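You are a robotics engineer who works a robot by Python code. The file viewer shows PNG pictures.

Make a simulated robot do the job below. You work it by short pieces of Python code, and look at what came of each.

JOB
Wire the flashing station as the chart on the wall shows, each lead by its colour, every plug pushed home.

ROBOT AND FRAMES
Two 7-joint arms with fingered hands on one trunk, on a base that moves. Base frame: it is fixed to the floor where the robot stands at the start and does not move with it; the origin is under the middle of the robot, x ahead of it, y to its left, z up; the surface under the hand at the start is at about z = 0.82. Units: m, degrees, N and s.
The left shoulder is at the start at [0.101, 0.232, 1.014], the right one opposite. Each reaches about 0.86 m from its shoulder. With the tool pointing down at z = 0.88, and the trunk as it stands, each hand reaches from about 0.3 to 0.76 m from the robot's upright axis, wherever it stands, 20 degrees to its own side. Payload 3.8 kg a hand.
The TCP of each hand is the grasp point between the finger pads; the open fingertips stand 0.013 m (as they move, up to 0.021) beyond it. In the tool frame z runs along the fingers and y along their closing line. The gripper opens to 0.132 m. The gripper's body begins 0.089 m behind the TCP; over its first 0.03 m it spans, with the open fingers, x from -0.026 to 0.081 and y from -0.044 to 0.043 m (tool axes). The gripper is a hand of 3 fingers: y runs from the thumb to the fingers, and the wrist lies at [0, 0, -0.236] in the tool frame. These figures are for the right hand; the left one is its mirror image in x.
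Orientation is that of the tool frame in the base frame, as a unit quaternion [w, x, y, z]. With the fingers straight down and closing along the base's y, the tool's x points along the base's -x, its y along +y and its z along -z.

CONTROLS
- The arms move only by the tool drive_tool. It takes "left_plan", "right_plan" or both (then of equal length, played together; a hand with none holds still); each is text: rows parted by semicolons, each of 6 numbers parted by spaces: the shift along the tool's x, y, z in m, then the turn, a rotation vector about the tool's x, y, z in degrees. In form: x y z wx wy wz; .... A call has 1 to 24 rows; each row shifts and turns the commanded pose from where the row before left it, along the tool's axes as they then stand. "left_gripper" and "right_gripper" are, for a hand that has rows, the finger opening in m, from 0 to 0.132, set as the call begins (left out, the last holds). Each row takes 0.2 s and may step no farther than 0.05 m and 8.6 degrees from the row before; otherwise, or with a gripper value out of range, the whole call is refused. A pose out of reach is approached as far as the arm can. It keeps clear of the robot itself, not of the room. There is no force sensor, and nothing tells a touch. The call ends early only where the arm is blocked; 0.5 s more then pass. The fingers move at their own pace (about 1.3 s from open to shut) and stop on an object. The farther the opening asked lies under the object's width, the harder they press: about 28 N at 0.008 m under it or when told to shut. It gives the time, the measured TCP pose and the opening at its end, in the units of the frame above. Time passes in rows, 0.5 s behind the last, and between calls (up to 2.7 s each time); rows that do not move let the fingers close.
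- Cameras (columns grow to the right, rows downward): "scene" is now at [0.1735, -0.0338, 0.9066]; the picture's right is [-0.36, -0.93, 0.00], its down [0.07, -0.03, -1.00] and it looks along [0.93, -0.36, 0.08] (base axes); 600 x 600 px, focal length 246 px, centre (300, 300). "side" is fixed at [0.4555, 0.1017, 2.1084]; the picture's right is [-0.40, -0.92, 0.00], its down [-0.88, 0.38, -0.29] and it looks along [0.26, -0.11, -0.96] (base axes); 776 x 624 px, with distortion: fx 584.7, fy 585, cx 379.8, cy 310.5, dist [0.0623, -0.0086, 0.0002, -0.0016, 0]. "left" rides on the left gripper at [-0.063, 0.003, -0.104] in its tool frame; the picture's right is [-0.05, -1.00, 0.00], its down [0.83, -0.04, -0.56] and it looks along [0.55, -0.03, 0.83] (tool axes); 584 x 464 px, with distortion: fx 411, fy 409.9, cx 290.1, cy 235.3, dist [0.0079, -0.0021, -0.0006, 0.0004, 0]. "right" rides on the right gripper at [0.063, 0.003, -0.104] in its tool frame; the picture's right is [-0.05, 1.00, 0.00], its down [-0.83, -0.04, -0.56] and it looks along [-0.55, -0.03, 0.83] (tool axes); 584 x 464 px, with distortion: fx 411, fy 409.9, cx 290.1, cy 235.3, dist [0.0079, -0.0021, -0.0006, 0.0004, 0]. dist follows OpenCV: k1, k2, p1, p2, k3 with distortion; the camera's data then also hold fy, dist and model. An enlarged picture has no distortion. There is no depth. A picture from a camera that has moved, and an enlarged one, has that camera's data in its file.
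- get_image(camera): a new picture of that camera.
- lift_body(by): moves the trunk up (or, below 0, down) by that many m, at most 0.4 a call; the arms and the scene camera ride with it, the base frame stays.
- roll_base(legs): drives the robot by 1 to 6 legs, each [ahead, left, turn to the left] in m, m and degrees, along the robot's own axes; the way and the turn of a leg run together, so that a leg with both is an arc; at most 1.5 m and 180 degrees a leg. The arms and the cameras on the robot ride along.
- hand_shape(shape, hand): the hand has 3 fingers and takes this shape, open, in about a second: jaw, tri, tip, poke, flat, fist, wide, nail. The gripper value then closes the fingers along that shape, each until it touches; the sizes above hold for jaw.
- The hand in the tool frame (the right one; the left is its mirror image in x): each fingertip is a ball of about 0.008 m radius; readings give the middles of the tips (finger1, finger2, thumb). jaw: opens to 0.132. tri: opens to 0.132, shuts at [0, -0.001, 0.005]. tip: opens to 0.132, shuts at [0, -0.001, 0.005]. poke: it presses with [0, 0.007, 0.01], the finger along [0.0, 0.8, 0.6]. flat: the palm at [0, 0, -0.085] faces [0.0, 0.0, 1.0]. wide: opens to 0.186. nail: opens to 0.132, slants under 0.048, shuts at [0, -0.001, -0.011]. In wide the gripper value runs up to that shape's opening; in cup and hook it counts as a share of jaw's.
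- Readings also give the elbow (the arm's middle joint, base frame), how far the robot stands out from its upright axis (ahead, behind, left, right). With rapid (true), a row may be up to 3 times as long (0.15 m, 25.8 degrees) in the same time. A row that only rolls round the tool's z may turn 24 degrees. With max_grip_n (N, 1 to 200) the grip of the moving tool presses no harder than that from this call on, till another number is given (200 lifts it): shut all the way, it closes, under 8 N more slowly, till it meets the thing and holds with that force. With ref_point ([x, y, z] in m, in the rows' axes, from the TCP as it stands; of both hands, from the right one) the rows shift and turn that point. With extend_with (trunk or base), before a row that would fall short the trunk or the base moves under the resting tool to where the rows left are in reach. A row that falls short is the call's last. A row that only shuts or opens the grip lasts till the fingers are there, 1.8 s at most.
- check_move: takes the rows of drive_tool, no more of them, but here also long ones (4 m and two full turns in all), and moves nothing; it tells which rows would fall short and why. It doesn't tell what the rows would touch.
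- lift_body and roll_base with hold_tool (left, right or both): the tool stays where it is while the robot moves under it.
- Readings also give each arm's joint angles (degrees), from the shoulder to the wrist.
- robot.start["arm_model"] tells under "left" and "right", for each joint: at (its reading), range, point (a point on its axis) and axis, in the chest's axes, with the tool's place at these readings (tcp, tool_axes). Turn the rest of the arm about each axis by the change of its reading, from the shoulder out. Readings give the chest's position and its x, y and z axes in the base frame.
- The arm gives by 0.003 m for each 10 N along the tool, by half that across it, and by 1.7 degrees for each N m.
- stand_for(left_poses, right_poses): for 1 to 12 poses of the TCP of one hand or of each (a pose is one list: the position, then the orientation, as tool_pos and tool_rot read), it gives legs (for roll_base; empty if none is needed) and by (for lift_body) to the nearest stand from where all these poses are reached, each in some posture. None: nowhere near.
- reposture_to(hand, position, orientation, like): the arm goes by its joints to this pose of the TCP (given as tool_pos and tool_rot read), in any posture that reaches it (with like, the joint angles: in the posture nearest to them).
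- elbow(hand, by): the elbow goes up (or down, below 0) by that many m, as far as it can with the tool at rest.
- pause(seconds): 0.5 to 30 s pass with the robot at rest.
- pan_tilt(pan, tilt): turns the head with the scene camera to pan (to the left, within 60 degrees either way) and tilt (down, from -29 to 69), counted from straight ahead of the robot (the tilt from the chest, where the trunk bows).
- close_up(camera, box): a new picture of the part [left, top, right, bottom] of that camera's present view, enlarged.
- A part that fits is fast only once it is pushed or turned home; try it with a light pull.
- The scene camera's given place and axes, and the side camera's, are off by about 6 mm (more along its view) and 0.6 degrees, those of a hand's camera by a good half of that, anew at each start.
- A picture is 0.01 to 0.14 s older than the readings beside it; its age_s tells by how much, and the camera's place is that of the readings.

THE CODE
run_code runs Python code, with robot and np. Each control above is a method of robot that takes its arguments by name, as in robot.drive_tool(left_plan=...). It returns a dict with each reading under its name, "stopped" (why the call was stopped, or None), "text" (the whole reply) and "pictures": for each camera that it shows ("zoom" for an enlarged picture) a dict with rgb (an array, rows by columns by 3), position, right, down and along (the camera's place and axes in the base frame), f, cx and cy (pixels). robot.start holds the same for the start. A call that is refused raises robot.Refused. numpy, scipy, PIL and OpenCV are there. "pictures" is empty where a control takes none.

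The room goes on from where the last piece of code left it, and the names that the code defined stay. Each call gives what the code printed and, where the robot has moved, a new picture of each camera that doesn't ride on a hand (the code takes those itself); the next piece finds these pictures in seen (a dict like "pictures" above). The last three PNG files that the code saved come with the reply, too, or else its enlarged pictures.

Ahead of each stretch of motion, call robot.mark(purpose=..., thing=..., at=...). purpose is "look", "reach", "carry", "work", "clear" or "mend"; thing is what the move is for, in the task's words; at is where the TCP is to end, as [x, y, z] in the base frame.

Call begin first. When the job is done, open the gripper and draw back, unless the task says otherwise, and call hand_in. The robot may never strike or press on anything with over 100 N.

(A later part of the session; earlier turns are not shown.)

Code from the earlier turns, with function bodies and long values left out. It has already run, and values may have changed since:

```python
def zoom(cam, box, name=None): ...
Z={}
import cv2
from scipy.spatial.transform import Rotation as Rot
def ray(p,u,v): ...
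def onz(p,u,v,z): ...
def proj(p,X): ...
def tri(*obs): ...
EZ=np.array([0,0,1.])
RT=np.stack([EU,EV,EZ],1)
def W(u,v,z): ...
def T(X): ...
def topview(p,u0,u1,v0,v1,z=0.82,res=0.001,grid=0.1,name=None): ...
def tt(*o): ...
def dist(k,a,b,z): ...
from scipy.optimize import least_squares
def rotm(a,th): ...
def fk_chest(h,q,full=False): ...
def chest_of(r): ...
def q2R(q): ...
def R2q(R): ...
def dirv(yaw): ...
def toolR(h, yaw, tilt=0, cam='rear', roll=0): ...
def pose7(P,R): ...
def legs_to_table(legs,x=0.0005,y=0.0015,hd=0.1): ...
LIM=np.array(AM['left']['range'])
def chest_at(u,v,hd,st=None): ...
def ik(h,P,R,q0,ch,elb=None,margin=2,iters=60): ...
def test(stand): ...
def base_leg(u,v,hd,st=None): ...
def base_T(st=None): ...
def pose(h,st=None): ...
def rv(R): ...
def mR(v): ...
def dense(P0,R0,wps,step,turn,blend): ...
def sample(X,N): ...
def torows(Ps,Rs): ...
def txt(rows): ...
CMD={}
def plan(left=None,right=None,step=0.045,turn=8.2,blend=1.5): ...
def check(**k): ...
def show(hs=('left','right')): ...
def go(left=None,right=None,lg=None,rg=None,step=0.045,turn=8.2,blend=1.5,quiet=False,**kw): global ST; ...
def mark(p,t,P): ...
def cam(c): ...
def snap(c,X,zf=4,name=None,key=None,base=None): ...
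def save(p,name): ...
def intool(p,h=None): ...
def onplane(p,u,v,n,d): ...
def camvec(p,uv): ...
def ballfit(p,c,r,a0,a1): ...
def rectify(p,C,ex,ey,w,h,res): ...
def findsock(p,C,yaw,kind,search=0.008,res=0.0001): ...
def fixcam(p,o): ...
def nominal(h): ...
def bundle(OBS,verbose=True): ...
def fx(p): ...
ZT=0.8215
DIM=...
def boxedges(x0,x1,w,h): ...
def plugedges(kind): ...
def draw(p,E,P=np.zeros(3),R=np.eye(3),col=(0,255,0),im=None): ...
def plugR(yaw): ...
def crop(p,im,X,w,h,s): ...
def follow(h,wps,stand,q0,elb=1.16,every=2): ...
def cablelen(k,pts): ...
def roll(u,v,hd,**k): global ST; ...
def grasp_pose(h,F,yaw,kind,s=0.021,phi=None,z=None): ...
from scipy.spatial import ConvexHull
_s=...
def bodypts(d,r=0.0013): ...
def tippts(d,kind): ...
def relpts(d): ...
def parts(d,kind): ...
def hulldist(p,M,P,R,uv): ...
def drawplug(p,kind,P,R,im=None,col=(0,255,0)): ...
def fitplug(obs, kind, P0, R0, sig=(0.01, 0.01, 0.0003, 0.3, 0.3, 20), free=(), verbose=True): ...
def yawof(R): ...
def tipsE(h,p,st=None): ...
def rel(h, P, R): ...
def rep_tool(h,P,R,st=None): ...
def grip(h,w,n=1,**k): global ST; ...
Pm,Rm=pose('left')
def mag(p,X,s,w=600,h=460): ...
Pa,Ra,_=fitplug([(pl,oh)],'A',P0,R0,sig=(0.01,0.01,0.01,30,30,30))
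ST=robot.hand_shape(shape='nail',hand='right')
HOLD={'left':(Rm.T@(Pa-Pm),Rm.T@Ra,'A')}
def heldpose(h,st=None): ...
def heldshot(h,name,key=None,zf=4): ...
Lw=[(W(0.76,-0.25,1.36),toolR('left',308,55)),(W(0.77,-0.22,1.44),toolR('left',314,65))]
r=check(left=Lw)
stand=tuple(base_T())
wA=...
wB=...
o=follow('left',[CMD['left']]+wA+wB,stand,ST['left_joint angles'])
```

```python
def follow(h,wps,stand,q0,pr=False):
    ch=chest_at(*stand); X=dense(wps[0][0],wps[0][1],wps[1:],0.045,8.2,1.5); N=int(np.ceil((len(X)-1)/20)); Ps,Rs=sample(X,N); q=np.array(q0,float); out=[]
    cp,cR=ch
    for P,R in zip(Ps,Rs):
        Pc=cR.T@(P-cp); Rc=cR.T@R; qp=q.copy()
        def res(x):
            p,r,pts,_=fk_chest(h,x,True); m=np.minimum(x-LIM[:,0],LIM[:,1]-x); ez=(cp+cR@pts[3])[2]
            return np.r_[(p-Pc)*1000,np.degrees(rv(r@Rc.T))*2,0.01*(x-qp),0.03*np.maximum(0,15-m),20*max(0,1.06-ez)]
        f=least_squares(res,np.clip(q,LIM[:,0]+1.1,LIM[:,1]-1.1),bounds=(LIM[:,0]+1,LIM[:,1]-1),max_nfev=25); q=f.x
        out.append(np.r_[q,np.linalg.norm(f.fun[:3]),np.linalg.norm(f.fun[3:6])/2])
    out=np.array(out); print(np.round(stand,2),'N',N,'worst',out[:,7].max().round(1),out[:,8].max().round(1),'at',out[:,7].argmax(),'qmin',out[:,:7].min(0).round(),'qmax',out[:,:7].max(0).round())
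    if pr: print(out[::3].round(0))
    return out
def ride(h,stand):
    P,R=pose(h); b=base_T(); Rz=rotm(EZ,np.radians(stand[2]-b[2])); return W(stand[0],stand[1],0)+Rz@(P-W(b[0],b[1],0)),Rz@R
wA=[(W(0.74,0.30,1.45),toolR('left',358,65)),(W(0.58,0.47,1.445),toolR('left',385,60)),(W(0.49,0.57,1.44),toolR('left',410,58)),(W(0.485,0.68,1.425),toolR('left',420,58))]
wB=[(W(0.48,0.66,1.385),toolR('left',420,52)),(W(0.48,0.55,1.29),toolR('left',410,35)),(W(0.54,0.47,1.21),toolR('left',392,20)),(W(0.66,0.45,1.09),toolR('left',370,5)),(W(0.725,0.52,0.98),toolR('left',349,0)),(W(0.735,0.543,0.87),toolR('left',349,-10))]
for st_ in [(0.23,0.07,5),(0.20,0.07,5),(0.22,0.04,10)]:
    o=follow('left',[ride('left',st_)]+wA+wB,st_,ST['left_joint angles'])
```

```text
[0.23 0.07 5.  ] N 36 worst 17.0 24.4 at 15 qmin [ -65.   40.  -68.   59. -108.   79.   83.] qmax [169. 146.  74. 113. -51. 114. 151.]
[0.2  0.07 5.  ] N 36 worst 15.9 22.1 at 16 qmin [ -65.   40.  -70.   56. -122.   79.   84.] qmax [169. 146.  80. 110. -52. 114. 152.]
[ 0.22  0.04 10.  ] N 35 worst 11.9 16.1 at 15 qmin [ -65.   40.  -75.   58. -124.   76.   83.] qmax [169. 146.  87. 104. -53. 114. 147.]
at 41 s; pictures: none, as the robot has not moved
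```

```python
def soften(h,wps,stand,q0,wts,margin=10,sub=2):
    # returns waypoints whose orientation is relaxed so that the joints keep a margin
    ch=chest_at(*stand); cp,cR=ch; q=np.array(q0,float); out=[]; Pp,Rp=wps[0][:2]; Rlast=Rp
    for (w,wt) in zip(wps[1:],wts):
        for i in range(1,sub+1):
            P=Pp+(w[0]-Pp)*i/sub; R=Rp@mR(rv(Rp.T@w[1])*i/sub); Pc=cR.T@(P-cp); Rc=cR.T@R; qp=q.copy()
            def res(x):
                p,r,pts,_=fk_chest(h,x,True); m=np.minimum(x-LIM[:,0],LIM[:,1]-x); ez=(cp+cR@pts[3])[2]
                return np.r_[(p-Pc)*1000,np.degrees(rv(r@Rc.T))*wt,0.03*(x-qp),1.0*np.maximum(0,margin-m),40*max(0,1.08-ez)]
            f=least_squares(res,np.clip(q,LIM[:,0]+1.1,LIM[:,1]-1.1),bounds=(LIM[:,0]+1,LIM[:,1]-1),max_nfev=60); q=f.x
            p,r=fk_chest(h,q); Rn=cR@r if wt<1 else R; out.append((P,Rn))
        print(T(P).round(3),'perr %.1f'%np.linalg.norm(f.fun[:3]),'dev %.0f'%(np.linalg.norm(f.fun[3:6])/wt),q.round(),'toolz',T(Rn[:,2]).round(2),'fwd',T(Rn[:,0]*(1 if h=='left' else -1)).round(2))
        Pp,Rp=w[:2]
    return out
for st_ in [(0.21,0.07,5)]:
    ww=soften('left',[ride('left',st_)]+wA+wB,st_,ST['left_joint angles'],[0.1]*8+[3,3])
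    o=follow('left',[ride('left',st_)]+ww,st_,ST['left_joint angles'])
```

```text
[0.74 0.3  1.45] perr 0.0 dev 1 [ 153.   68.  -60.   83. -101.   93.  132.] toolz [ 0.9  -0.03 -0.44] fwd [ 0.44 -0.01  0.9 ]
[0.58  0.47  1.445] perr 0.0 dev 16 [160.  97. -56. 105. -98. 105. 137.] toolz [ 0.93  0.2  -0.32] fwd [0.29 0.16 0.94]
[0.49 0.57 1.44] perr 0.1 dev 33 [ 149.  115.  -40.  116. -107.  105.  136.] toolz [ 0.88  0.46 -0.11] fwd [0.03 0.17 0.98]
[0.485 0.68  1.425] perr 0.0 dev 14 [  85.  128.   -1.   98. -108.  102.  135.] toolz [ 0.58  0.74 -0.34] fwd [0.16 0.3  0.94]
[0.48  0.66  1.385] perr 0.0 dev 4 [ 71. 137.   1.  92. -92. 105. 139.] toolz [ 0.45  0.68 -0.58] fwd [0.29 0.5  0.82]
[0.48 0.55 1.29] perr 0.0 dev 8 [ 83. 137.  -7. 109. -68. 105. 151.] toolz [ 0.5   0.4  -0.77] fwd [0.5  0.59 0.63]
[0.54 0.47 1.21] perr 0.0 dev 2 [ 55. 135.   7. 109. -53.  96. 148.] toolz [ 0.33  0.17 -0.93] fwd [0.79 0.5  0.37]
[0.66 0.45 1.09] perr 0.0 dev 6 [  8. 137.  26.  97. -50.  77. 123.] toolz [ 0.19  0.   -0.98] fwd [0.96 0.19 0.19]
[0.725 0.52  0.98 ] perr 0.2 dev 0 [-54. 138.  80.  69. -69.  89.  90.] toolz [ 0. -0. -1.] fwd [ 0.98 -0.19  0.  ]
[0.735 0.543 0.87 ] perr 7.6 dev 3 [-62. 146.  70.  59. -64.  81.  84.] toolz [-0.17  0.03 -0.98] fwd [ 0.97 -0.19 -0.17]
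[0.21 0.07 5.  ] N 38 worst 3.8 3.9 at 38 qmin [ -65.   40.  -60.   58. -117.   79.   84.] qmax [158. 146.  77. 116. -53. 112. 152.]
at 41 s; pictures: none, as the robot has not moved
```

```python
wA=[(W(0.83,-0.12,1.495),toolR('left',312,70)),(W(0.915,0.05,1.495),toolR('left',305,68))]
wB=[(W(0.91,0.07,1.45),toolR('left',303,62)),(W(0.875,0.17,1.35),toolR('left',305,50)),(W(0.80,0.33,1.20),toolR('left',320,28)),(W(0.74,0.47,1.05),toolR('left',342,5)),(W(0.733,0.535,0.965),toolR('left',348,-3))]
r=check(left=wA+wB)
if 'every row is in reach' in r['text']:
    go(left=wA,step=0.03,blend=2.5)
    ST=robot.pan_tilt(pan=40,tilt=0)
    p=cam('scene'); save(p,'a.png')
```

```text
N 26 every row is in reach
left fingertips at the last pose, as now bent (base frame): [[0.875, 0.18, 0.962], [0.891, 0.161, 0.959], [0.898, 0.19, 0.963]]
rows 14 clock 46.0
left [0.9141 0.0501 1.495 ] err [-0.9  0.1 -0. ] mm 0.2 deg w 0.0 q [148.1, 60.6, -45.9, 41.3, -83.2, 85.6, 78.3] elb [0.643 0.278 1.326] tips [[-0.0122, 0.0065, 0.0051], [0.0124, 0.007, 0.0053], [0.0002, -0.0064, 0.003]]
at 48 s; pictures: scene, side, a.png
```

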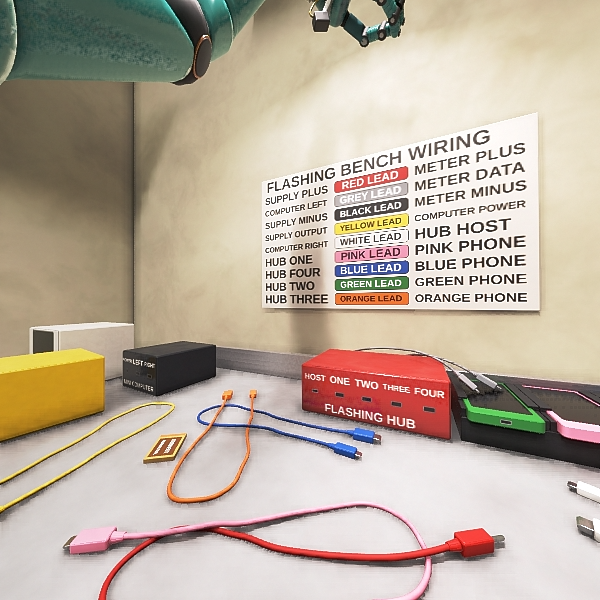

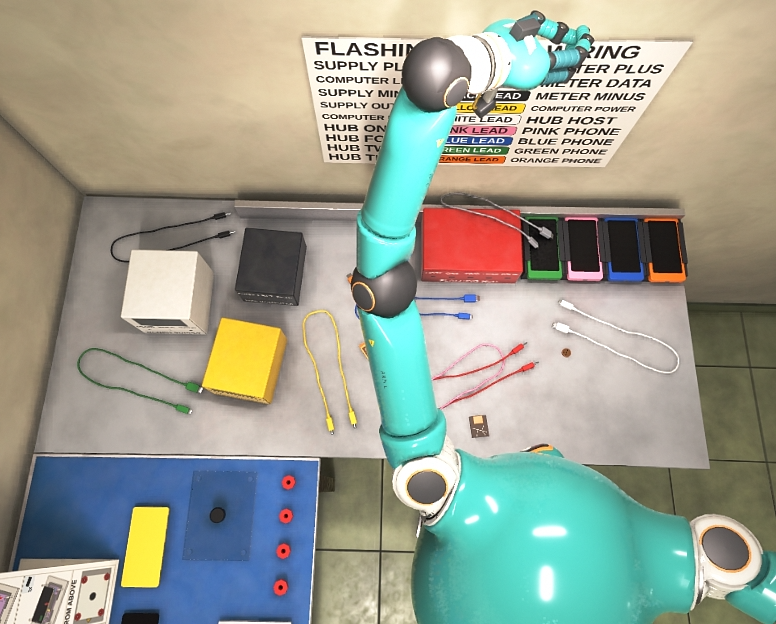

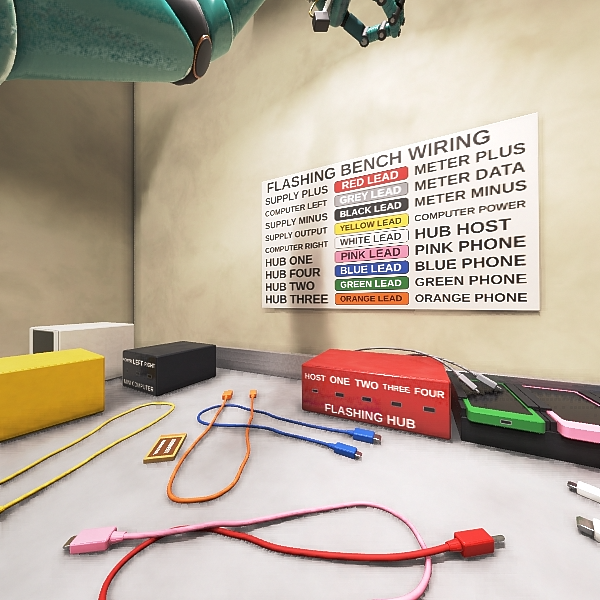

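```python
HOLD.pop('left')
snap('side',(500,232),5,'a.png','g1'); snap('scene',(465,380),5,'b.png','g2')
S1=cam('side'); topview(fx(S1),0.40,1.06,-0.45,1.02,z=ZT,res=0.00125,name='c.png');
```

```text
at 48 s; pictures: a.png, b.png, c.png
```

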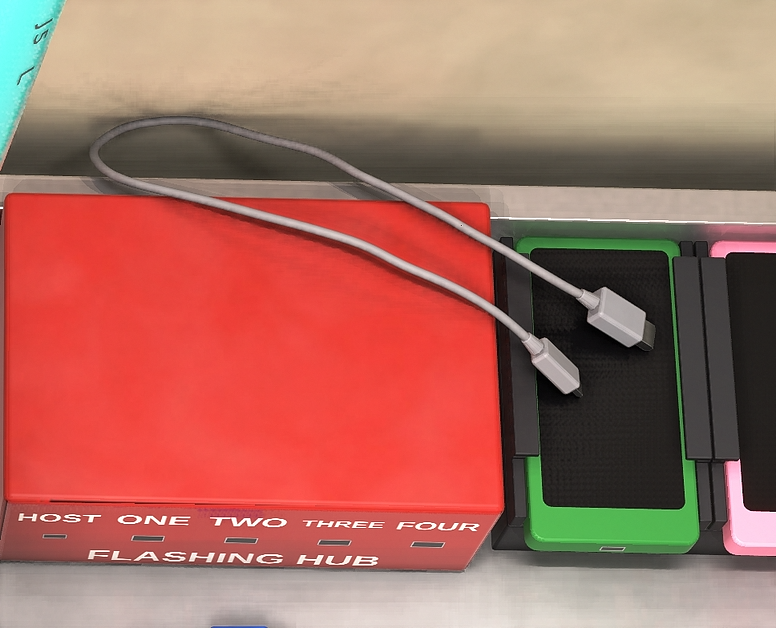

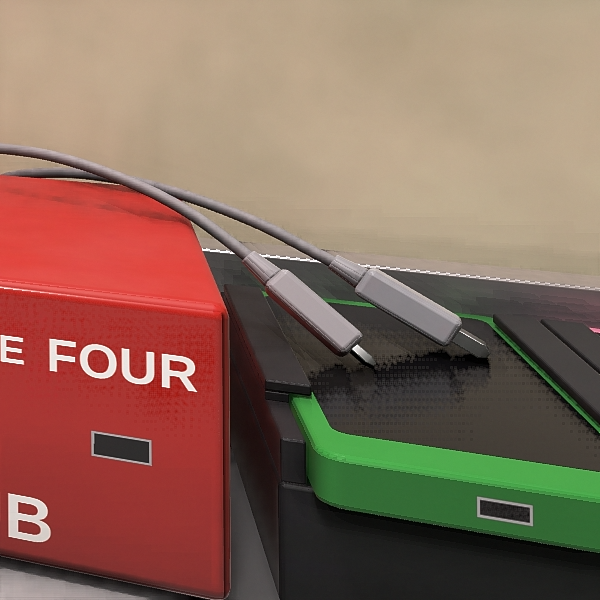

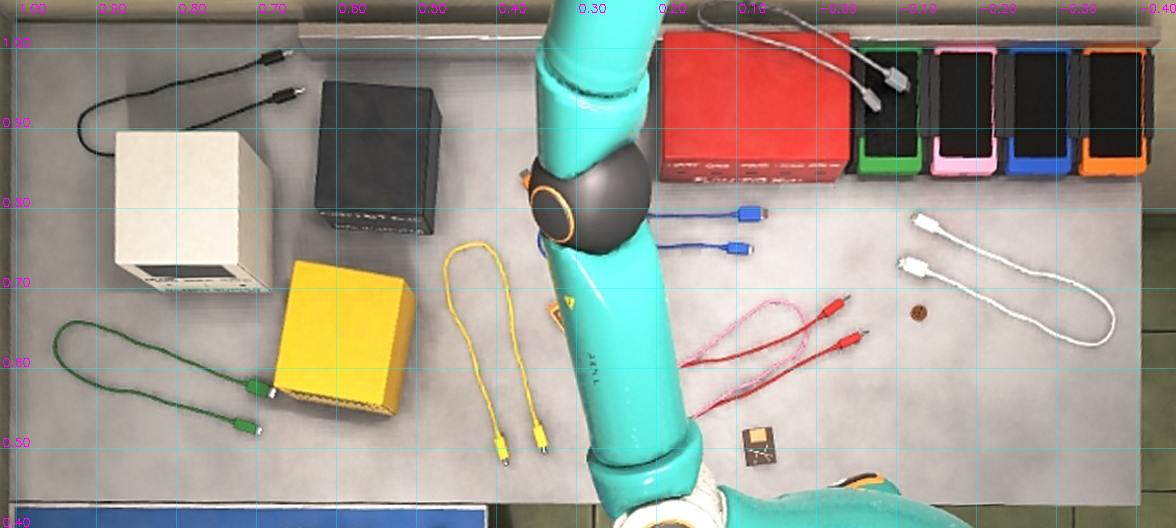

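```python
m1=mag(fx(Z['g1']),(595,340),4); m2=mag(fx(Z['g2']),(365,310),2.2)
save(m1,'a.png'); save(m2,'b.png')
pt=intool(fx(Z['rn1']))
print('nail shape joints',onplane(pt,514,122,[1,0,0],0.0215),onplane(pt,15,205,[1,0,0],0.010))
```

```text
nail shape joints [ 0.0215  0.0388 -0.0199] [ 0.01   -0.0397 -0.0187]
at 48 s; pictures: a.png, b.png
```

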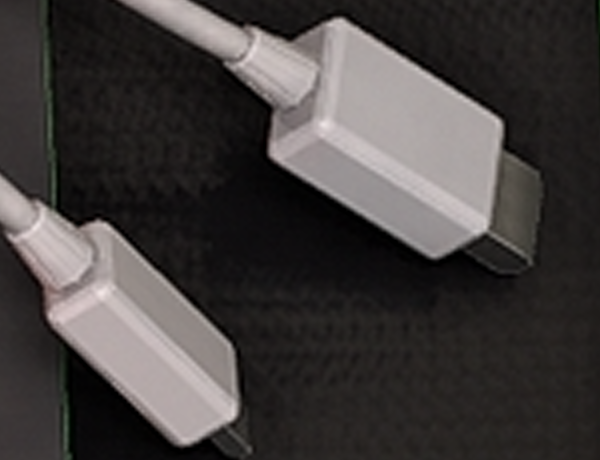

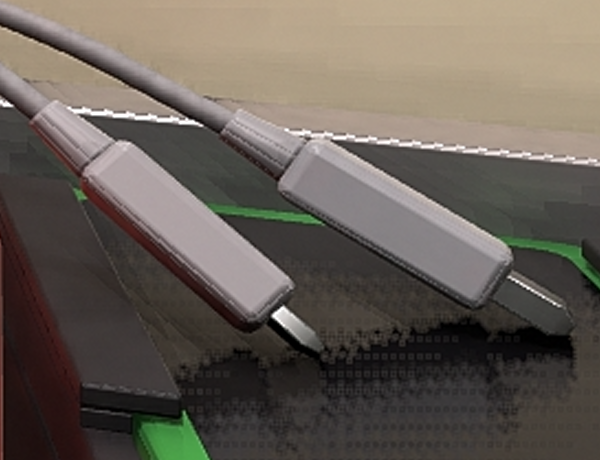

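```python
def ypr(R):
    return Rot.from_matrix(RT.T@R).as_euler('ZYX',degrees=True)
def fromypr(y,p,r): return RT@Rot.from_euler('ZYX',[y,p,r],degrees=True).as_matrix()
oA1={'b':[(335,17),(420,66),(500,116),(503,170),(490,228),(437,258),(350,209),(272,160),(270,130)],'t':[(525,158),(541,175),(541,220),(533,262),(515,274),(485,262)],'r':[(252,26),(226,66)]}
oA2={'b':[(318,139),(420,193),(500,243),(513,268),(480,306),(380,257),(282,195)],'t':[(545,286),(574,322),(560,335),(510,313)],'r':[(238,109),(222,134)]}
oC1={'b':[(102,221),(170,280),(230,345),(238,410),(185,446),(110,382),(48,312)],'t':[(250,452),(230,455)]}
oC2={'b':[(128,141),(210,212),(293,285),(250,330),(165,260),(82,182)],'t':[(322,355),(300,318)]}
X,e=tri((m1,480,200),(m2,497,282)); print(T(X),e)
PA,RA,_=fitplug([(m1,oA1),(m2,oA2)],'A',X,fromypr(-120,25,10),sig=(0.02,0.02,0.02,40,40,40)); print(T(PA),ypr(RA))
X,e=tri((m1,215,410),(m2,270,305))
PC,RC,_=fitplug([(m1,oC1),(m2,oC2)],'C',X,fromypr(-130,35,10),sig=(0.02,0.02,0.02,40,40,40)); print(T(PC),ypr(RC))
save(np.hstack([drawplug(m,'C',PC,RC,im=drawplug(m,'A',PA,RA)) for m in (m1,m2)]),'a.png')
```

```text
[ 0.9279 -0.094   0.8759] [0.0008974782286464192, 0.0008974782286465535]
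fit dx [-0.54  0.82 -0.81] [-28.8   2.   10.4] sd [0.13 0.17 0.21] [1.3 0.7 0.6] {} res px [-2.9 -3.7 -1.6  5.3  0.7 -0.7 -4.3 -4.1 -1.9  5.7  6.3  3.7  0.2  4.1 -1.  -0.5  0.1  1.1 -2.4 -5.5 -0.6 -4.5  1.5  1.4  1.2 -5.7  2.6  4.7  7.1
  6. ]
[ 0.9292 -0.0938  0.8756] [-108.638    27.3164  -13.8472]
fit dx [ 0.25 -0.04 -1.09] [18.7  5.   3.8] sd [0.1  0.42 0.46] [4.5 1.9 1. ] {} res px [  0.3  -5.1   1.3   3.6  -0.2  -4.4  -0.    7.3  -2.6   0.4 -26.7 -13.2  -0.6 -15.1  -2.8   0.3 -18.8]
[ 0.9015 -0.0621  0.8756] [-123.3082   38.217    32.7348]
at 48 s; pictures: a.png
```

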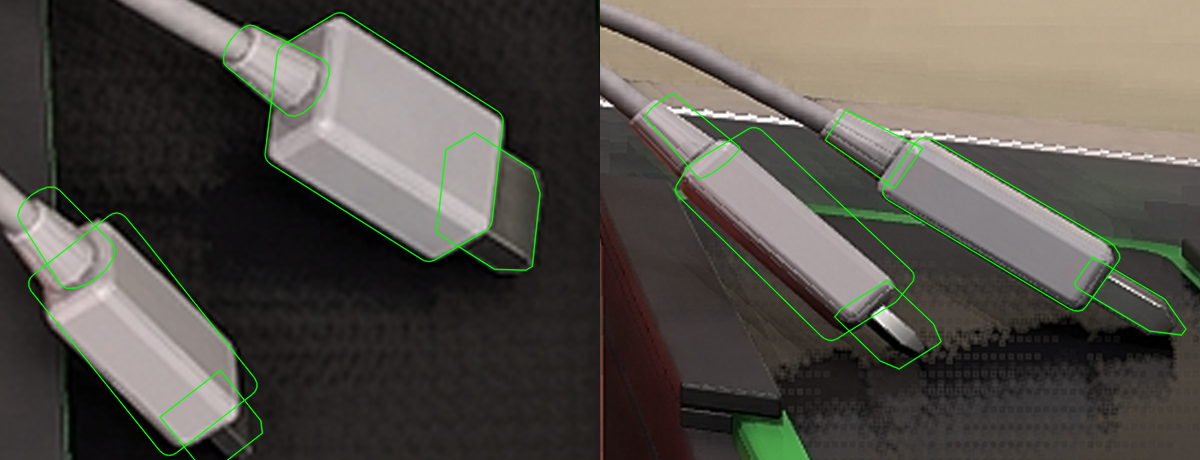

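```python
def grip_frame(h,P,R,s=0.0185,phi=7,zt=0.0045):
    # TCP pose for a plug (front face P, axes R): ball centres zt... plug axis at tool z = zt
    sg=1 if h=='right' else -1
    Rh=R@rotm(EZ,np.radians(sg*phi)); B=np.diag([-sg,sg,-1.])
    return P-s*R[:,0]-sg*0.0003*R[:,1]+zt*R[:,2], Rh@B
Pg,Rg=grip_frame('left',PA,fromypr(-110,27,-12))
mark('mend','grey lead, large plug',Pg)
roll(0.30,-0.08,-25)
Lw=[(W(0.90,-0.14,1.12),toolR('left',-95,10)),(Pg-0.09*Rg[:,2],Rg),(Pg-0.04*Rg[:,2],Rg)]
r=check(left=Lw+[(Pg,Rg)])
if 'every row is in reach' in r['text']:
    go(left=Lw,lg=0.027)
    z=fx(snap('left',PA-0.01*RA[:,0],3.5,key='l9')); save(z,'a.png'); save(drawplug(z,'A',PA,RA),'b.png'); save(cam('left'),'c.png')
```

```text
base [  0.304  -0.076 -24.5  ] None
N 18 every row is in reach
left fingertips at the last pose, as now bent (base frame): [[0.823, -0.456, 0.89], [0.806, -0.469, 0.879], [0.818, -0.467, 0.885]]
rows 17 clock 53.2
left [ 0.9403 -0.0989  0.9218] err [ 3.3  1.3 -0.9] mm 0.3 deg w 0.0282 q [122.2, 42.6, -103.6, 57.4, -77.0, 104.2, 36.3] elb [0.781 0.024 1.181] tips [[-0.0117, 0.0221, 0.0051], [0.0118, 0.022, 0.0051], [0.0002, -0.023, 0.0044]]
at 53 s; pictures: scene, side, a.png, b.png, c.png
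```

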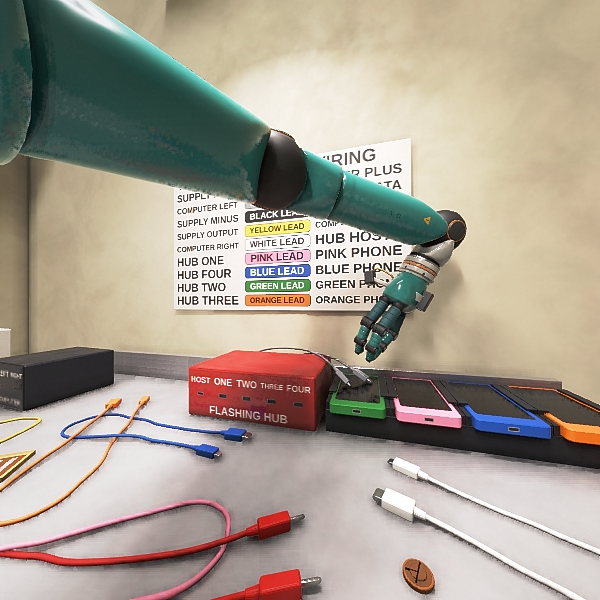

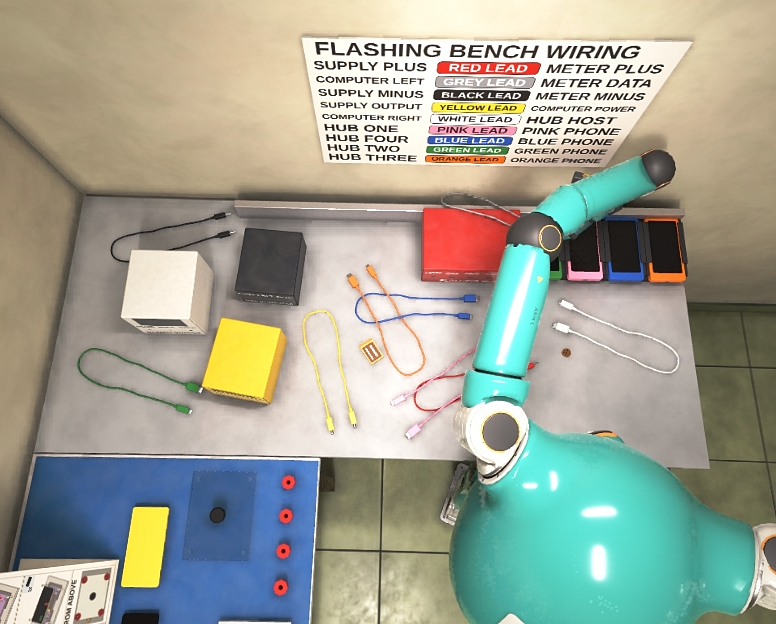

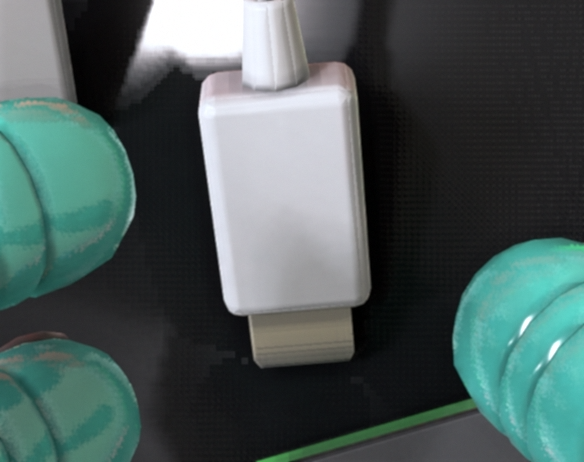

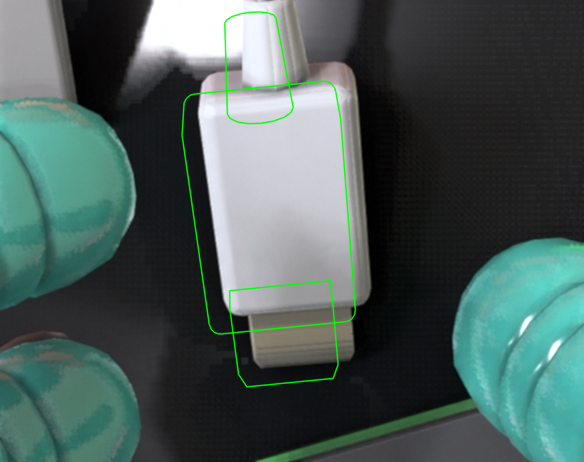

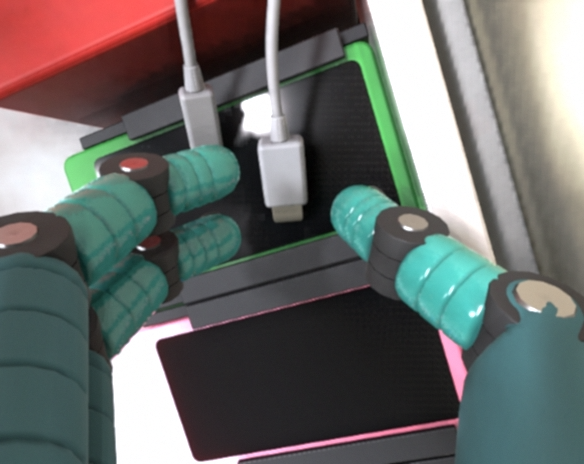

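```python
DIM['A'].update(H=0.010)
o={'b':[(199,108),(211,205),(224,298),(240,315),(360,305),(370,290),(364,195),(357,95),(220,71),(335,62)],'t':[(249,325),(253,358),(353,318),(354,350),(305,365)],'r':[(243,20),(243,70),(295,10),(307,70)]}
PA2,RA2,_=fitplug([(z,o)],'A',PA,RA,sig=(0.005,0.005,0.003,4,1.5,10)); print(T(PA2),ypr(RA2))
zs=fx(snap('scene',PA2+[0,0,0.025],6,key='g3')); save(draw(zs,tipsE('left',zs),im=drawplug(zs,'A',PA2,RA2)),'a.png')
Pg,Rg=grip_frame('left',PA2,RA2)
Pc,Rc=rel('left',Pg,Rg)
mark('mend','grey lead, large plug',Pg)
go(left=[(Pc-0.012*Rc[:,2],Rc,0.025),(Pc,Rc,0.012)],blend=1)
z=fx(snap('left',(290,225),2.7,key='l10')); save(draw(z,tipsE('left',z),im=drawplug(z,'A',PA2,RA2)),'b.png')
zs=fx(snap('scene',PA2+[0,0,0.015],6,key='g4')); zs=mag(zs,PA2-0.015*RA2[:,0],1.8); save(zs,'c.png')
```

```text
fit dx [-2.31  2.08  0.29] [1.3 0.2 0.1] sd [0.39 0.11 0.72] [1.5 1.1 0.2] {} res px [-1.  -0.7 -0.9  0.6  1.2 -1.3 -0.6 -0.3  1.9  0.3  0.4  1.   1.4  0.6 -1.1 -0.9  0.3 -1.1 -0.2]
[ 0.9318 -0.0925  0.8764] [-108.5916   27.5207  -12.4775]
rows 4 clock 54.4
left [ 0.9344 -0.082   0.8901] err [ 0.1 -1.6  0.4] mm 0.3 deg w 0.0282 q [119.5, 44.8, -104.0, 61.3, -77.5, 101.6, 38.8] elb [0.787 0.041 1.165] tips [[-0.0117, 0.0221, 0.0051], [0.0118, 0.022, 0.0051], [0.0002, -0.023, 0.0044]]
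at 54 s; pictures: scene, side, a.png, b.png, c.png
```

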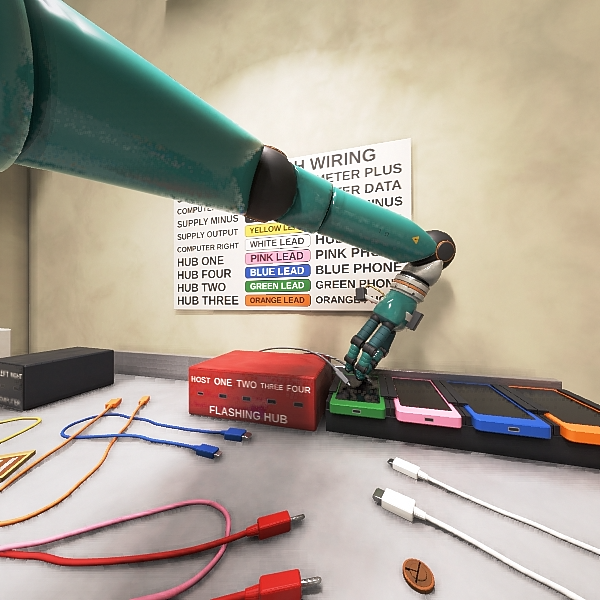

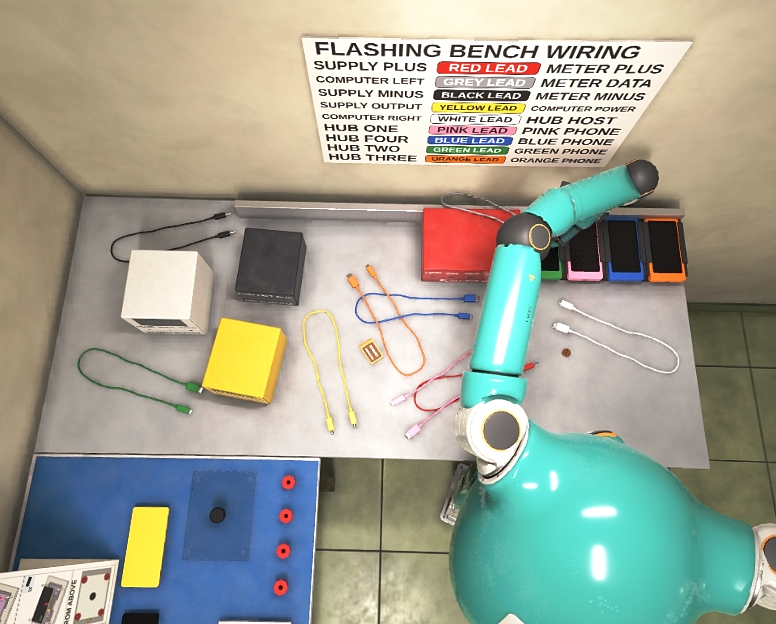

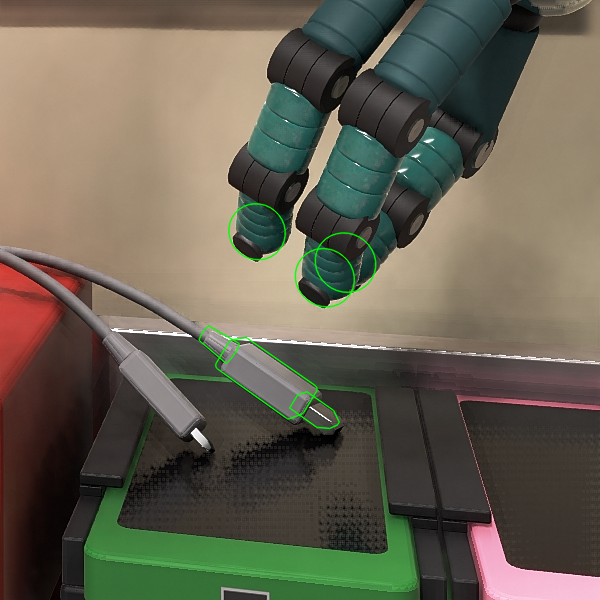

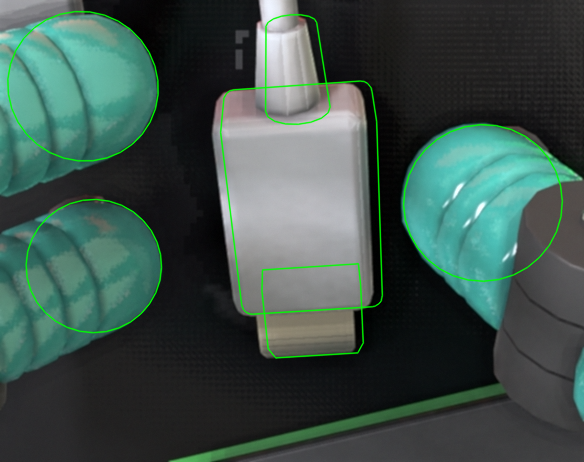

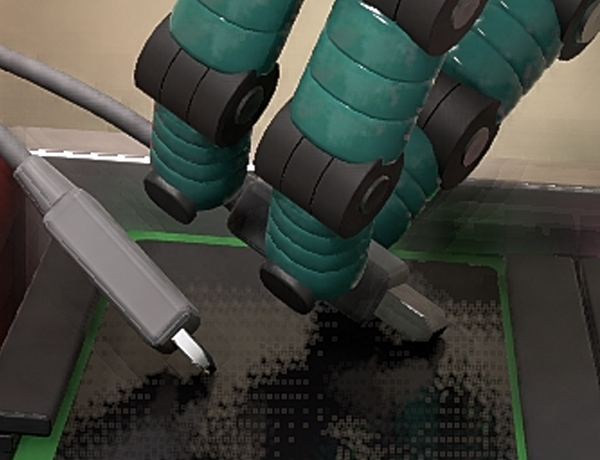

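```python
o={'b':[(213,130),(223,215),(233,295),(250,314),(365,305),(374,290),(369,200),(364,115),(235,89),(345,84)],'t':[(257,325),(260,348),(355,318),(356,342),(308,355)],'r':[(256,35),(255,90),(307,30),(317,85)]}
PA3,RA3,_=fitplug([(z,o)],'A',PA2,RA2,sig=(0.005,0.005,0.003,3,1.5,10)); rep_tool('left',PA3,RA3)
save(draw(zs,tipsE('left',zs),im=drawplug(zs,'A',PA3,RA3)),'a.png')
Pg,Rg=grip_frame('left',PA3,RA3); Pm,Rm=pose('left'); print('needed tool shift mm',(Rm.T@(Pg-Pm)*1000).round(2))
```

```text
fit dx [ 0.52 -1.01 -0.87] [-0.3 -0.3  0.2] sd [0.45 0.11 0.61] [1.5 1.  0.2] {} res px [-1.  -0.6 -0.1  0.3 -0.6  0.6 -0.5 -1.1  1.6 -1.7  1.2  0.9  1.   0.7 -0.  -0.1  1.2 -0.1  0.6]
in hand: front face fwd/left/up mm [15.98  3.47 -7.76] yaw/pitch(down+)/roll [ 7.6  0.  -0.4]
needed tool shift mm [-2.4  -1.36  3.26]
at 54 s; pictures: a.png
```

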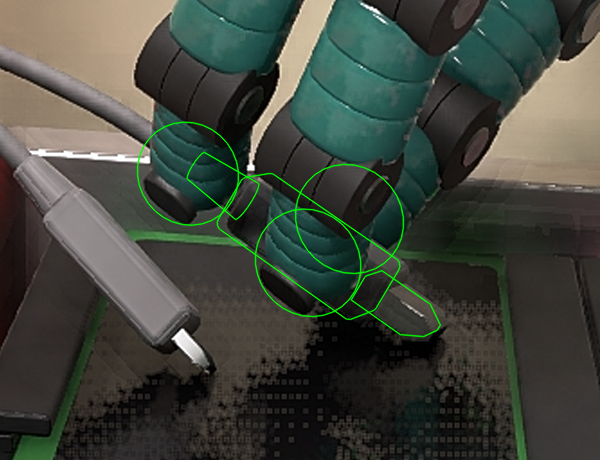

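```python
def nudge(h,dP,dR=None,n=1,**kw):
    global ST
    Pc,Rc=CMD.get(h) or pose(h); Rn=Rc if dR is None else dR@Rc
    a=rv(Rc.T@Rn); Ps=np.array([Pc+dP*i/n for i in range(n+1)]); Rs=np.array([Rc@mR(a*i/n) for i in range(n+1)])
    ST=robot.drive_tool(**{h+'_plan':txt(torows(Ps,Rs))},**kw); CMD[h]=(Ps[-1],Rs[-1])
    if ST['stopped']: print('STOPPED',ST['stopped']); CMD.pop(h)
nudge('left',Pg-Pm); Pm2,Rm2=pose('left'); print('left to go mm',(Rm2.T@(Pg-Pm2)*1000).round(2))
z=fx(snap('left',(290,225),2.7,key='l11')); save(draw(z,tipsE('left',z),im=drawplug(z,'A',PA3,RA3)),'a.png')
if np.linalg.norm(Pg-Pm2)<0.0016:
    grip('left',0.0,n=6,max_grip_n=15)
    z=fx(snap('left',(285,225),3.6,'b.png',key='l12')); zs=fx(snap('scene',PA2+[0,0,0.015],6,key='g5')); zs=mag(zs,PA2-0.015*RA2[:,0],1.8); save(zs,'c.png')
```

```text
left to go mm [1.47 0.32 1.25]
at 55 s; pictures: scene, side, a.png
```

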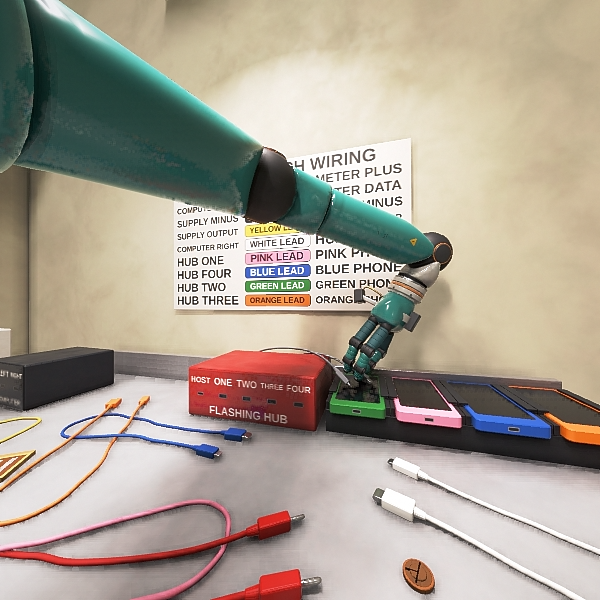

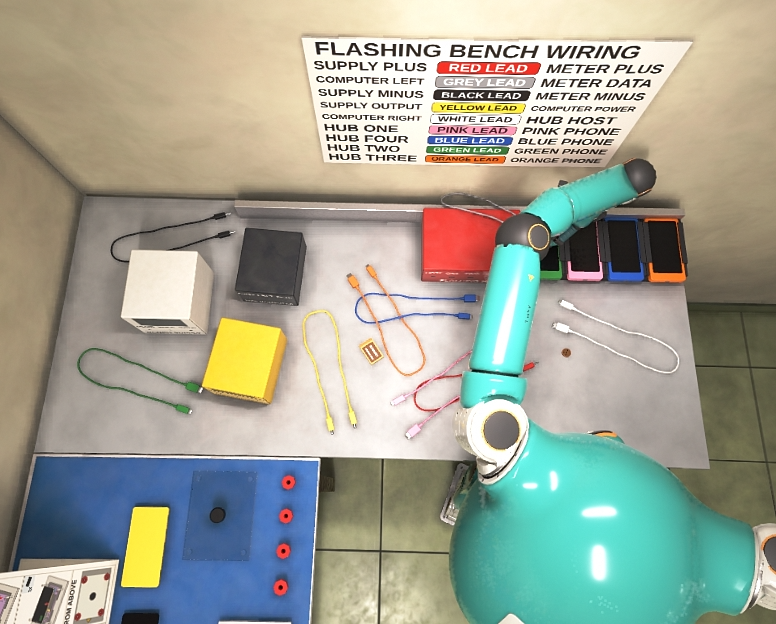

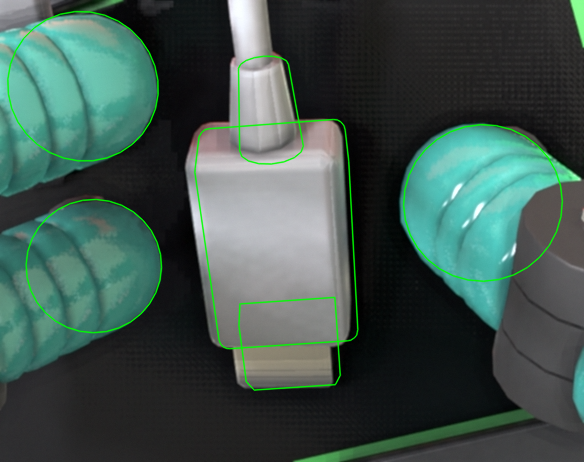

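```python
def fingermask(p,h,grow=3):
    # predicted outline of the fingers' last two links in picture p
    st=p['st']; P,R=pose(h,st); m=np.zeros(p['rgb'].shape[:2],np.uint8)
    for i,(c,r) in enumerate(zip(st[h+'_fingertips'],(0.008,0.008,0.009))):
        c=np.array(c); j=c+(np.array([0,0.0156,-0.018]) if i<2 else np.array([0,-0.0087,-0.0197])); k=j+(np.array([0,0.0105,-0.0327]) if i<2 else np.array([0,-0.0188,-0.0287]))
        for a,ra,b,rb in((c,r,j,r+0.002),(j,r+0.003,k,r+0.004)):
            q=proj(p,P+np.r_[a+ra*_s,b+rb*_s]@R.T); q=np.clip(q,-3000,3000); cv2.fillConvexPoly(m,q[ConvexHull(q).vertices].astype(np.int32),1)
    return cv2.dilate(m,np.ones((2*grow+1,2*grow+1),np.uint8))>0
def edgeobs(p,kind,P,R,rng,mask=None,use='btr',stepp=9):
    M=parts(DIM[kind],kind); Hs={k:ConvexHull(proj(p,P+M[k]@R.T)) for k in M}; im=cv2.GaussianBlur(np.sqrt(p['rgb'].astype(np.float32)*255),(0,0),1.0); H,Wd=im.shape[:2]; out={}
    front=(p['position']-P)@R[:,0]>0
    for k in use:
        h=Hs[k]; V=h.points[h.vertices]; V=np.r_[V,V[:1]]; s=np.r_[0,np.cumsum(np.linalg.norm(np.diff(V,axis=0),axis=1))]; pts=[]
        for t in np.arange(0,s[-1],stepp):
            c=np.array([np.interp(t,s,V[:,0]),np.interp(t,s,V[:,1])]); n=h.equations[np.argmax(h.equations[:,:2]@c+h.equations[:,2]),:2]
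            ins=lambda kk,m:(Hs[kk].equations[:,:2]@c+Hs[kk].equations[:,2]).max()<m
            if k=='t' and ins('b',rng*0.5+2): continue
            if k=='r' and (ins('b',3) or abs(n@(lambda d:d/np.linalg.norm(d))(np.diff(proj(p,[P,P+0.01*R[:,0]]),axis=0)[0]))>0.4): continue
            if k=='b' and (ins('r',4) or (front and ins('t',3))): continue
            ts=np.arange(-rng,rng+0.1,0.5); xy=c+ts[:,None]*n
            if xy.min()<1 or xy[:,0].max()>Wd-2 or xy[:,1].max()>H-2: continue
            if mask is not None and mask[xy[:,1].astype(int),xy[:,0].astype(int)][len(ts)//4:-len(ts)//4].any(): continue
            tg=np.array([-n[1],n[0]]); pr=0
            for o in(-2,0,2): pr=pr+cv2.remap(im,(xy[:,0]+o*tg[0]-0.5).astype(np.float32)[None],(xy[:,1]+o*tg[1]-0.5).astype(np.float32)[None],cv2.INTER_LINEAR)[0]/3
            g=np.linalg.norm(np.gradient(pr,axis=0),axis=1); gw=g*np.exp(-0.5*(ts/(0.8*rng))**2); j=np.argmax(gw)
            if g[j]>0.7 and 0<j<len(ts)-1: pts.append(xy[j])
        if pts: out[k]=np.array(pts)
    return out
def autofit(ps,kind,P,R,sig=(0.005,0.005,0.004,3,2,10),h=None,rngs=(14,7,4),name=None,use='btr'):
    if not isinstance(ps,list): ps=[ps]
    P0,R0=P,R; masks=[fingermask(p,h) if h else None for p in ps]; sg=np.r_[sig[:3],np.radians(sig[3:])]; M=parts(DIM[kind],kind); x=np.zeros(6)
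    for rng in rngs:
        obs=[(p,edgeobs(p,kind,P,R,rng,m,use)) for p,m in zip(ps,masks)]
        def res(x):
            Pn,Rn=P0+R0@x[:3],R0@mR(x[3:]); r=np.concatenate([hulldist(p,M[k],Pn,Rn,uv) for p,o in obs for k,uv in o.items()])
            c=max(1.0,rng/4); return np.r_[np.sign(r)*np.sqrt(np.log1p((r/c)**2))*c/2.5,x/sg]
        f=least_squares(res,x,x_scale=np.r_[[1e-3]*3,[1e-2]*3],max_nfev=30); x=f.x; P,R=P0+R0@x[:3],R0@mR(x[3:])
    r=np.concatenate([hulldist(p,M[k],P,R,uv) for p,o in obs for k,uv in o.items()]); sd=np.sqrt(np.diag(np.linalg.inv(f.jac.T@f.jac)))
    print('auto dx',(x[:3]*1000).round(2),np.degrees(x[3:]).round(1),'sd',(sd[:3]*1000).round(2),np.degrees(sd[3:]).round(1),'n',len(r),'in',int((abs(r)<1.5).sum()))
    if name:
        ims=[]
        for p,o in obs:
            im=drawplug(p,kind,P,R)
            for uv in o.values():
                for u,v in uv: cv2.circle(im,(int(u),int(v)),1,(255,0,0),-1)
            ims.append(im)
        hh=min(i.shape[0] for i in ims); save(np.hstack([i[:hh] for i in ims]),name)
    return P,R
z=fx(snap('left',(290,225),2.7,key='l11b'))
for k in ('l10','l11','l11b'):
    zz=fx(Z[k]); P4,R4=autofit(zz,'A',PA3,RA3,h='left',name='a.png',sig=(0.005,0.005,0.004,2,1,10)); rep_tool('left',P4,R4,zz['st'])
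```

```text
auto dx [-0.33 -0.01  0.67] [ 0.1  0.1 -0.2] sd [0.27 0.09 0.39] [1.1 0.6 0.2] n 106 in 92
in hand: front face fwd/left/up mm [15.65  3.42 -7.1 ] yaw/pitch(down+)/roll [ 7.4  0.1 -0.3]
auto dx [-2.01 -0.78  2.55] [ 0.8  0.7 -0.5] sd [0.32 0.09 0.42] [1.1 0.6 0.2] n 106 in 89
in hand: front face fwd/left/up mm [17.96  0.77 -3.2 ] yaw/pitch(down+)/roll [7.  0.7 0.4]
auto dx [-2.   -0.78  2.55] [ 0.8  0.7 -0.5] sd [0.33 0.09 0.42] [1.1 0.6 0.2] n 106 in 89
in hand: front face fwd/left/up mm [17.97  0.77 -3.2 ] yaw/pitch(down+)/roll [7.  0.7 0.4]
at 55 s; pictures: a.png
```

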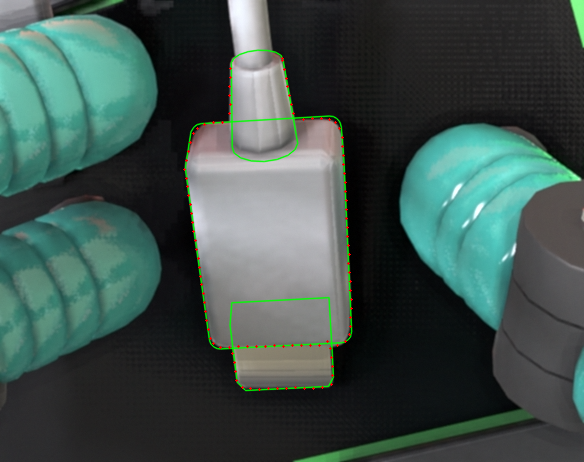

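```python
import inspect
_src=None
def edgeobs(p,kind,P,R,rng,mask=None,use='btr',stepp=9):
    M=parts(DIM[kind],kind); Hs={k:ConvexHull(proj(p,P+M[k]@R.T)) for k in M}; im=cv2.GaussianBlur(p['rgb'].astype(np.float32),(0,0),1.0); H,Wd=im.shape[:2]; out={}
    front=(p['position']-P)@R[:,0]>0
    for k in use:
        h=Hs[k]; V=h.points[h.vertices]; V=np.r_[V,V[:1]]; s=np.r_[0,np.cumsum(np.linalg.norm(np.diff(V,axis=0),axis=1))]; pts=[]
        for t in np.arange(0,s[-1],stepp if k!='t' else stepp*0.6):
            c=np.array([np.interp(t,s,V[:,0]),np.interp(t,s,V[:,1])]); n=h.equations[np.argmax(h.equations[:,:2]@c+h.equations[:,2]),:2]
            ins=lambda kk,m:(Hs[kk].equations[:,:2]@c+Hs[kk].equations[:,2]).max()<m
            if k=='t' and ins('b',rng*0.5+2): continue
            if k=='r' and (ins('b',3) or abs(n@(lambda d:d/np.linalg.norm(d))(np.diff(proj(p,[P,P+0.01*R[:,0]]),axis=0)[0]))>0.4): continue
            if k=='b' and (ins('r',4) or (front and ins('t',3))): continue
            ts=np.arange(-rng,rng+0.1,0.5); xy=c+ts[:,None]*n
            if xy.min()<1 or xy[:,0].max()>Wd-2 or xy[:,1].max()>H-2: continue
            if mask is not None and mask[xy[:,1].astype(int),xy[:,0].astype(int)][len(ts)//4:-len(ts)//4].any(): continue
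            tg=np.array([-n[1],n[0]]); pr=0
            for o in(-2,0,2): pr=pr+cv2.remap(im,(xy[:,0]+o*tg[0]-0.5).astype(np.float32)[None],(xy[:,1]+o*tg[1]-0.5).astype(np.float32)[None],cv2.INTER_LINEAR)[0]/3
            g=np.linalg.norm(np.gradient(pr,axis=0),axis=1); gw=g*np.exp(-0.5*(ts/(0.8*rng))**2); j=np.argmax(gw)
            if g[j]>0.7 and 0<j<len(ts)-1:
                while 0<j<len(ts)-1 and max(g[j-1],g[j+1])>g[j]: j+=1 if g[j+1]>g[j-1] else -1
                pts.append(xy[j])
        if pts: out[k]=np.array(pts)
    return out
P4,R4=autofit(z,'A',P4,R4,h='left',sig=(0.005,0.005,0.004,2,1,10),rngs=(5,3)); p_,r_=rep_tool('left',P4,R4); HOLD['left']=(p_,r_,'A')
grip('left',0.0,n=6,max_grip_n=15)
z=fx(snap('left',(285,225),3.6,'a.png',key='l12')); P5,R5=autofit(z,'A',*heldpose('left'),h='left',name='b.png',sig=(0.003,0.003,0.003,8,5,10),rngs=(20,10,4)); rep_tool('left',P5,R5)
zs=fx(snap('scene',PA2+[0,0,0.015],6,key='g5')); zs=mag(zs,PA2-0.015*RA2[:,0],1.8); save(zs,'c.png')
```

```text
auto dx [ 0.59 -0.02 -0.76] [ 2.1 -0.   0. ] sd [0.35 0.07 0.44] [0.9 0.6 0.2] n 117 in 100
in hand: front face fwd/left/up mm [18.56  0.82 -3.96] yaw/pitch(down+)/roll [7.  0.7 2.5]
left [ 0.9374 -0.0784  0.8894] err [ 1.1 -1.   1.8] mm 0.4 deg w 0.0105 q [119.1, 44.9, -104.1, 60.8, -77.8, 101.3, 38.2] elb [0.786 0.043 1.165] tips [[-0.0121, 0.0132, 0.0051], [0.0123, 0.0145, 0.0052], [0.0001, -0.012, 0.0042]]
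auto dx [ 0.39 -0.94 -0.35] [4.2 0.2 0.2] sd [0.37 0.07 0.46] [0.9 0.5 0.2] n 92 in 76
in hand: front face fwd/left/up mm [19.05 -0.05 -4.36] yaw/pitch(down+)/roll [7.2 0.8 6.7]
at 58 s; pictures: scene, side, a.png, b.png, c.png
```

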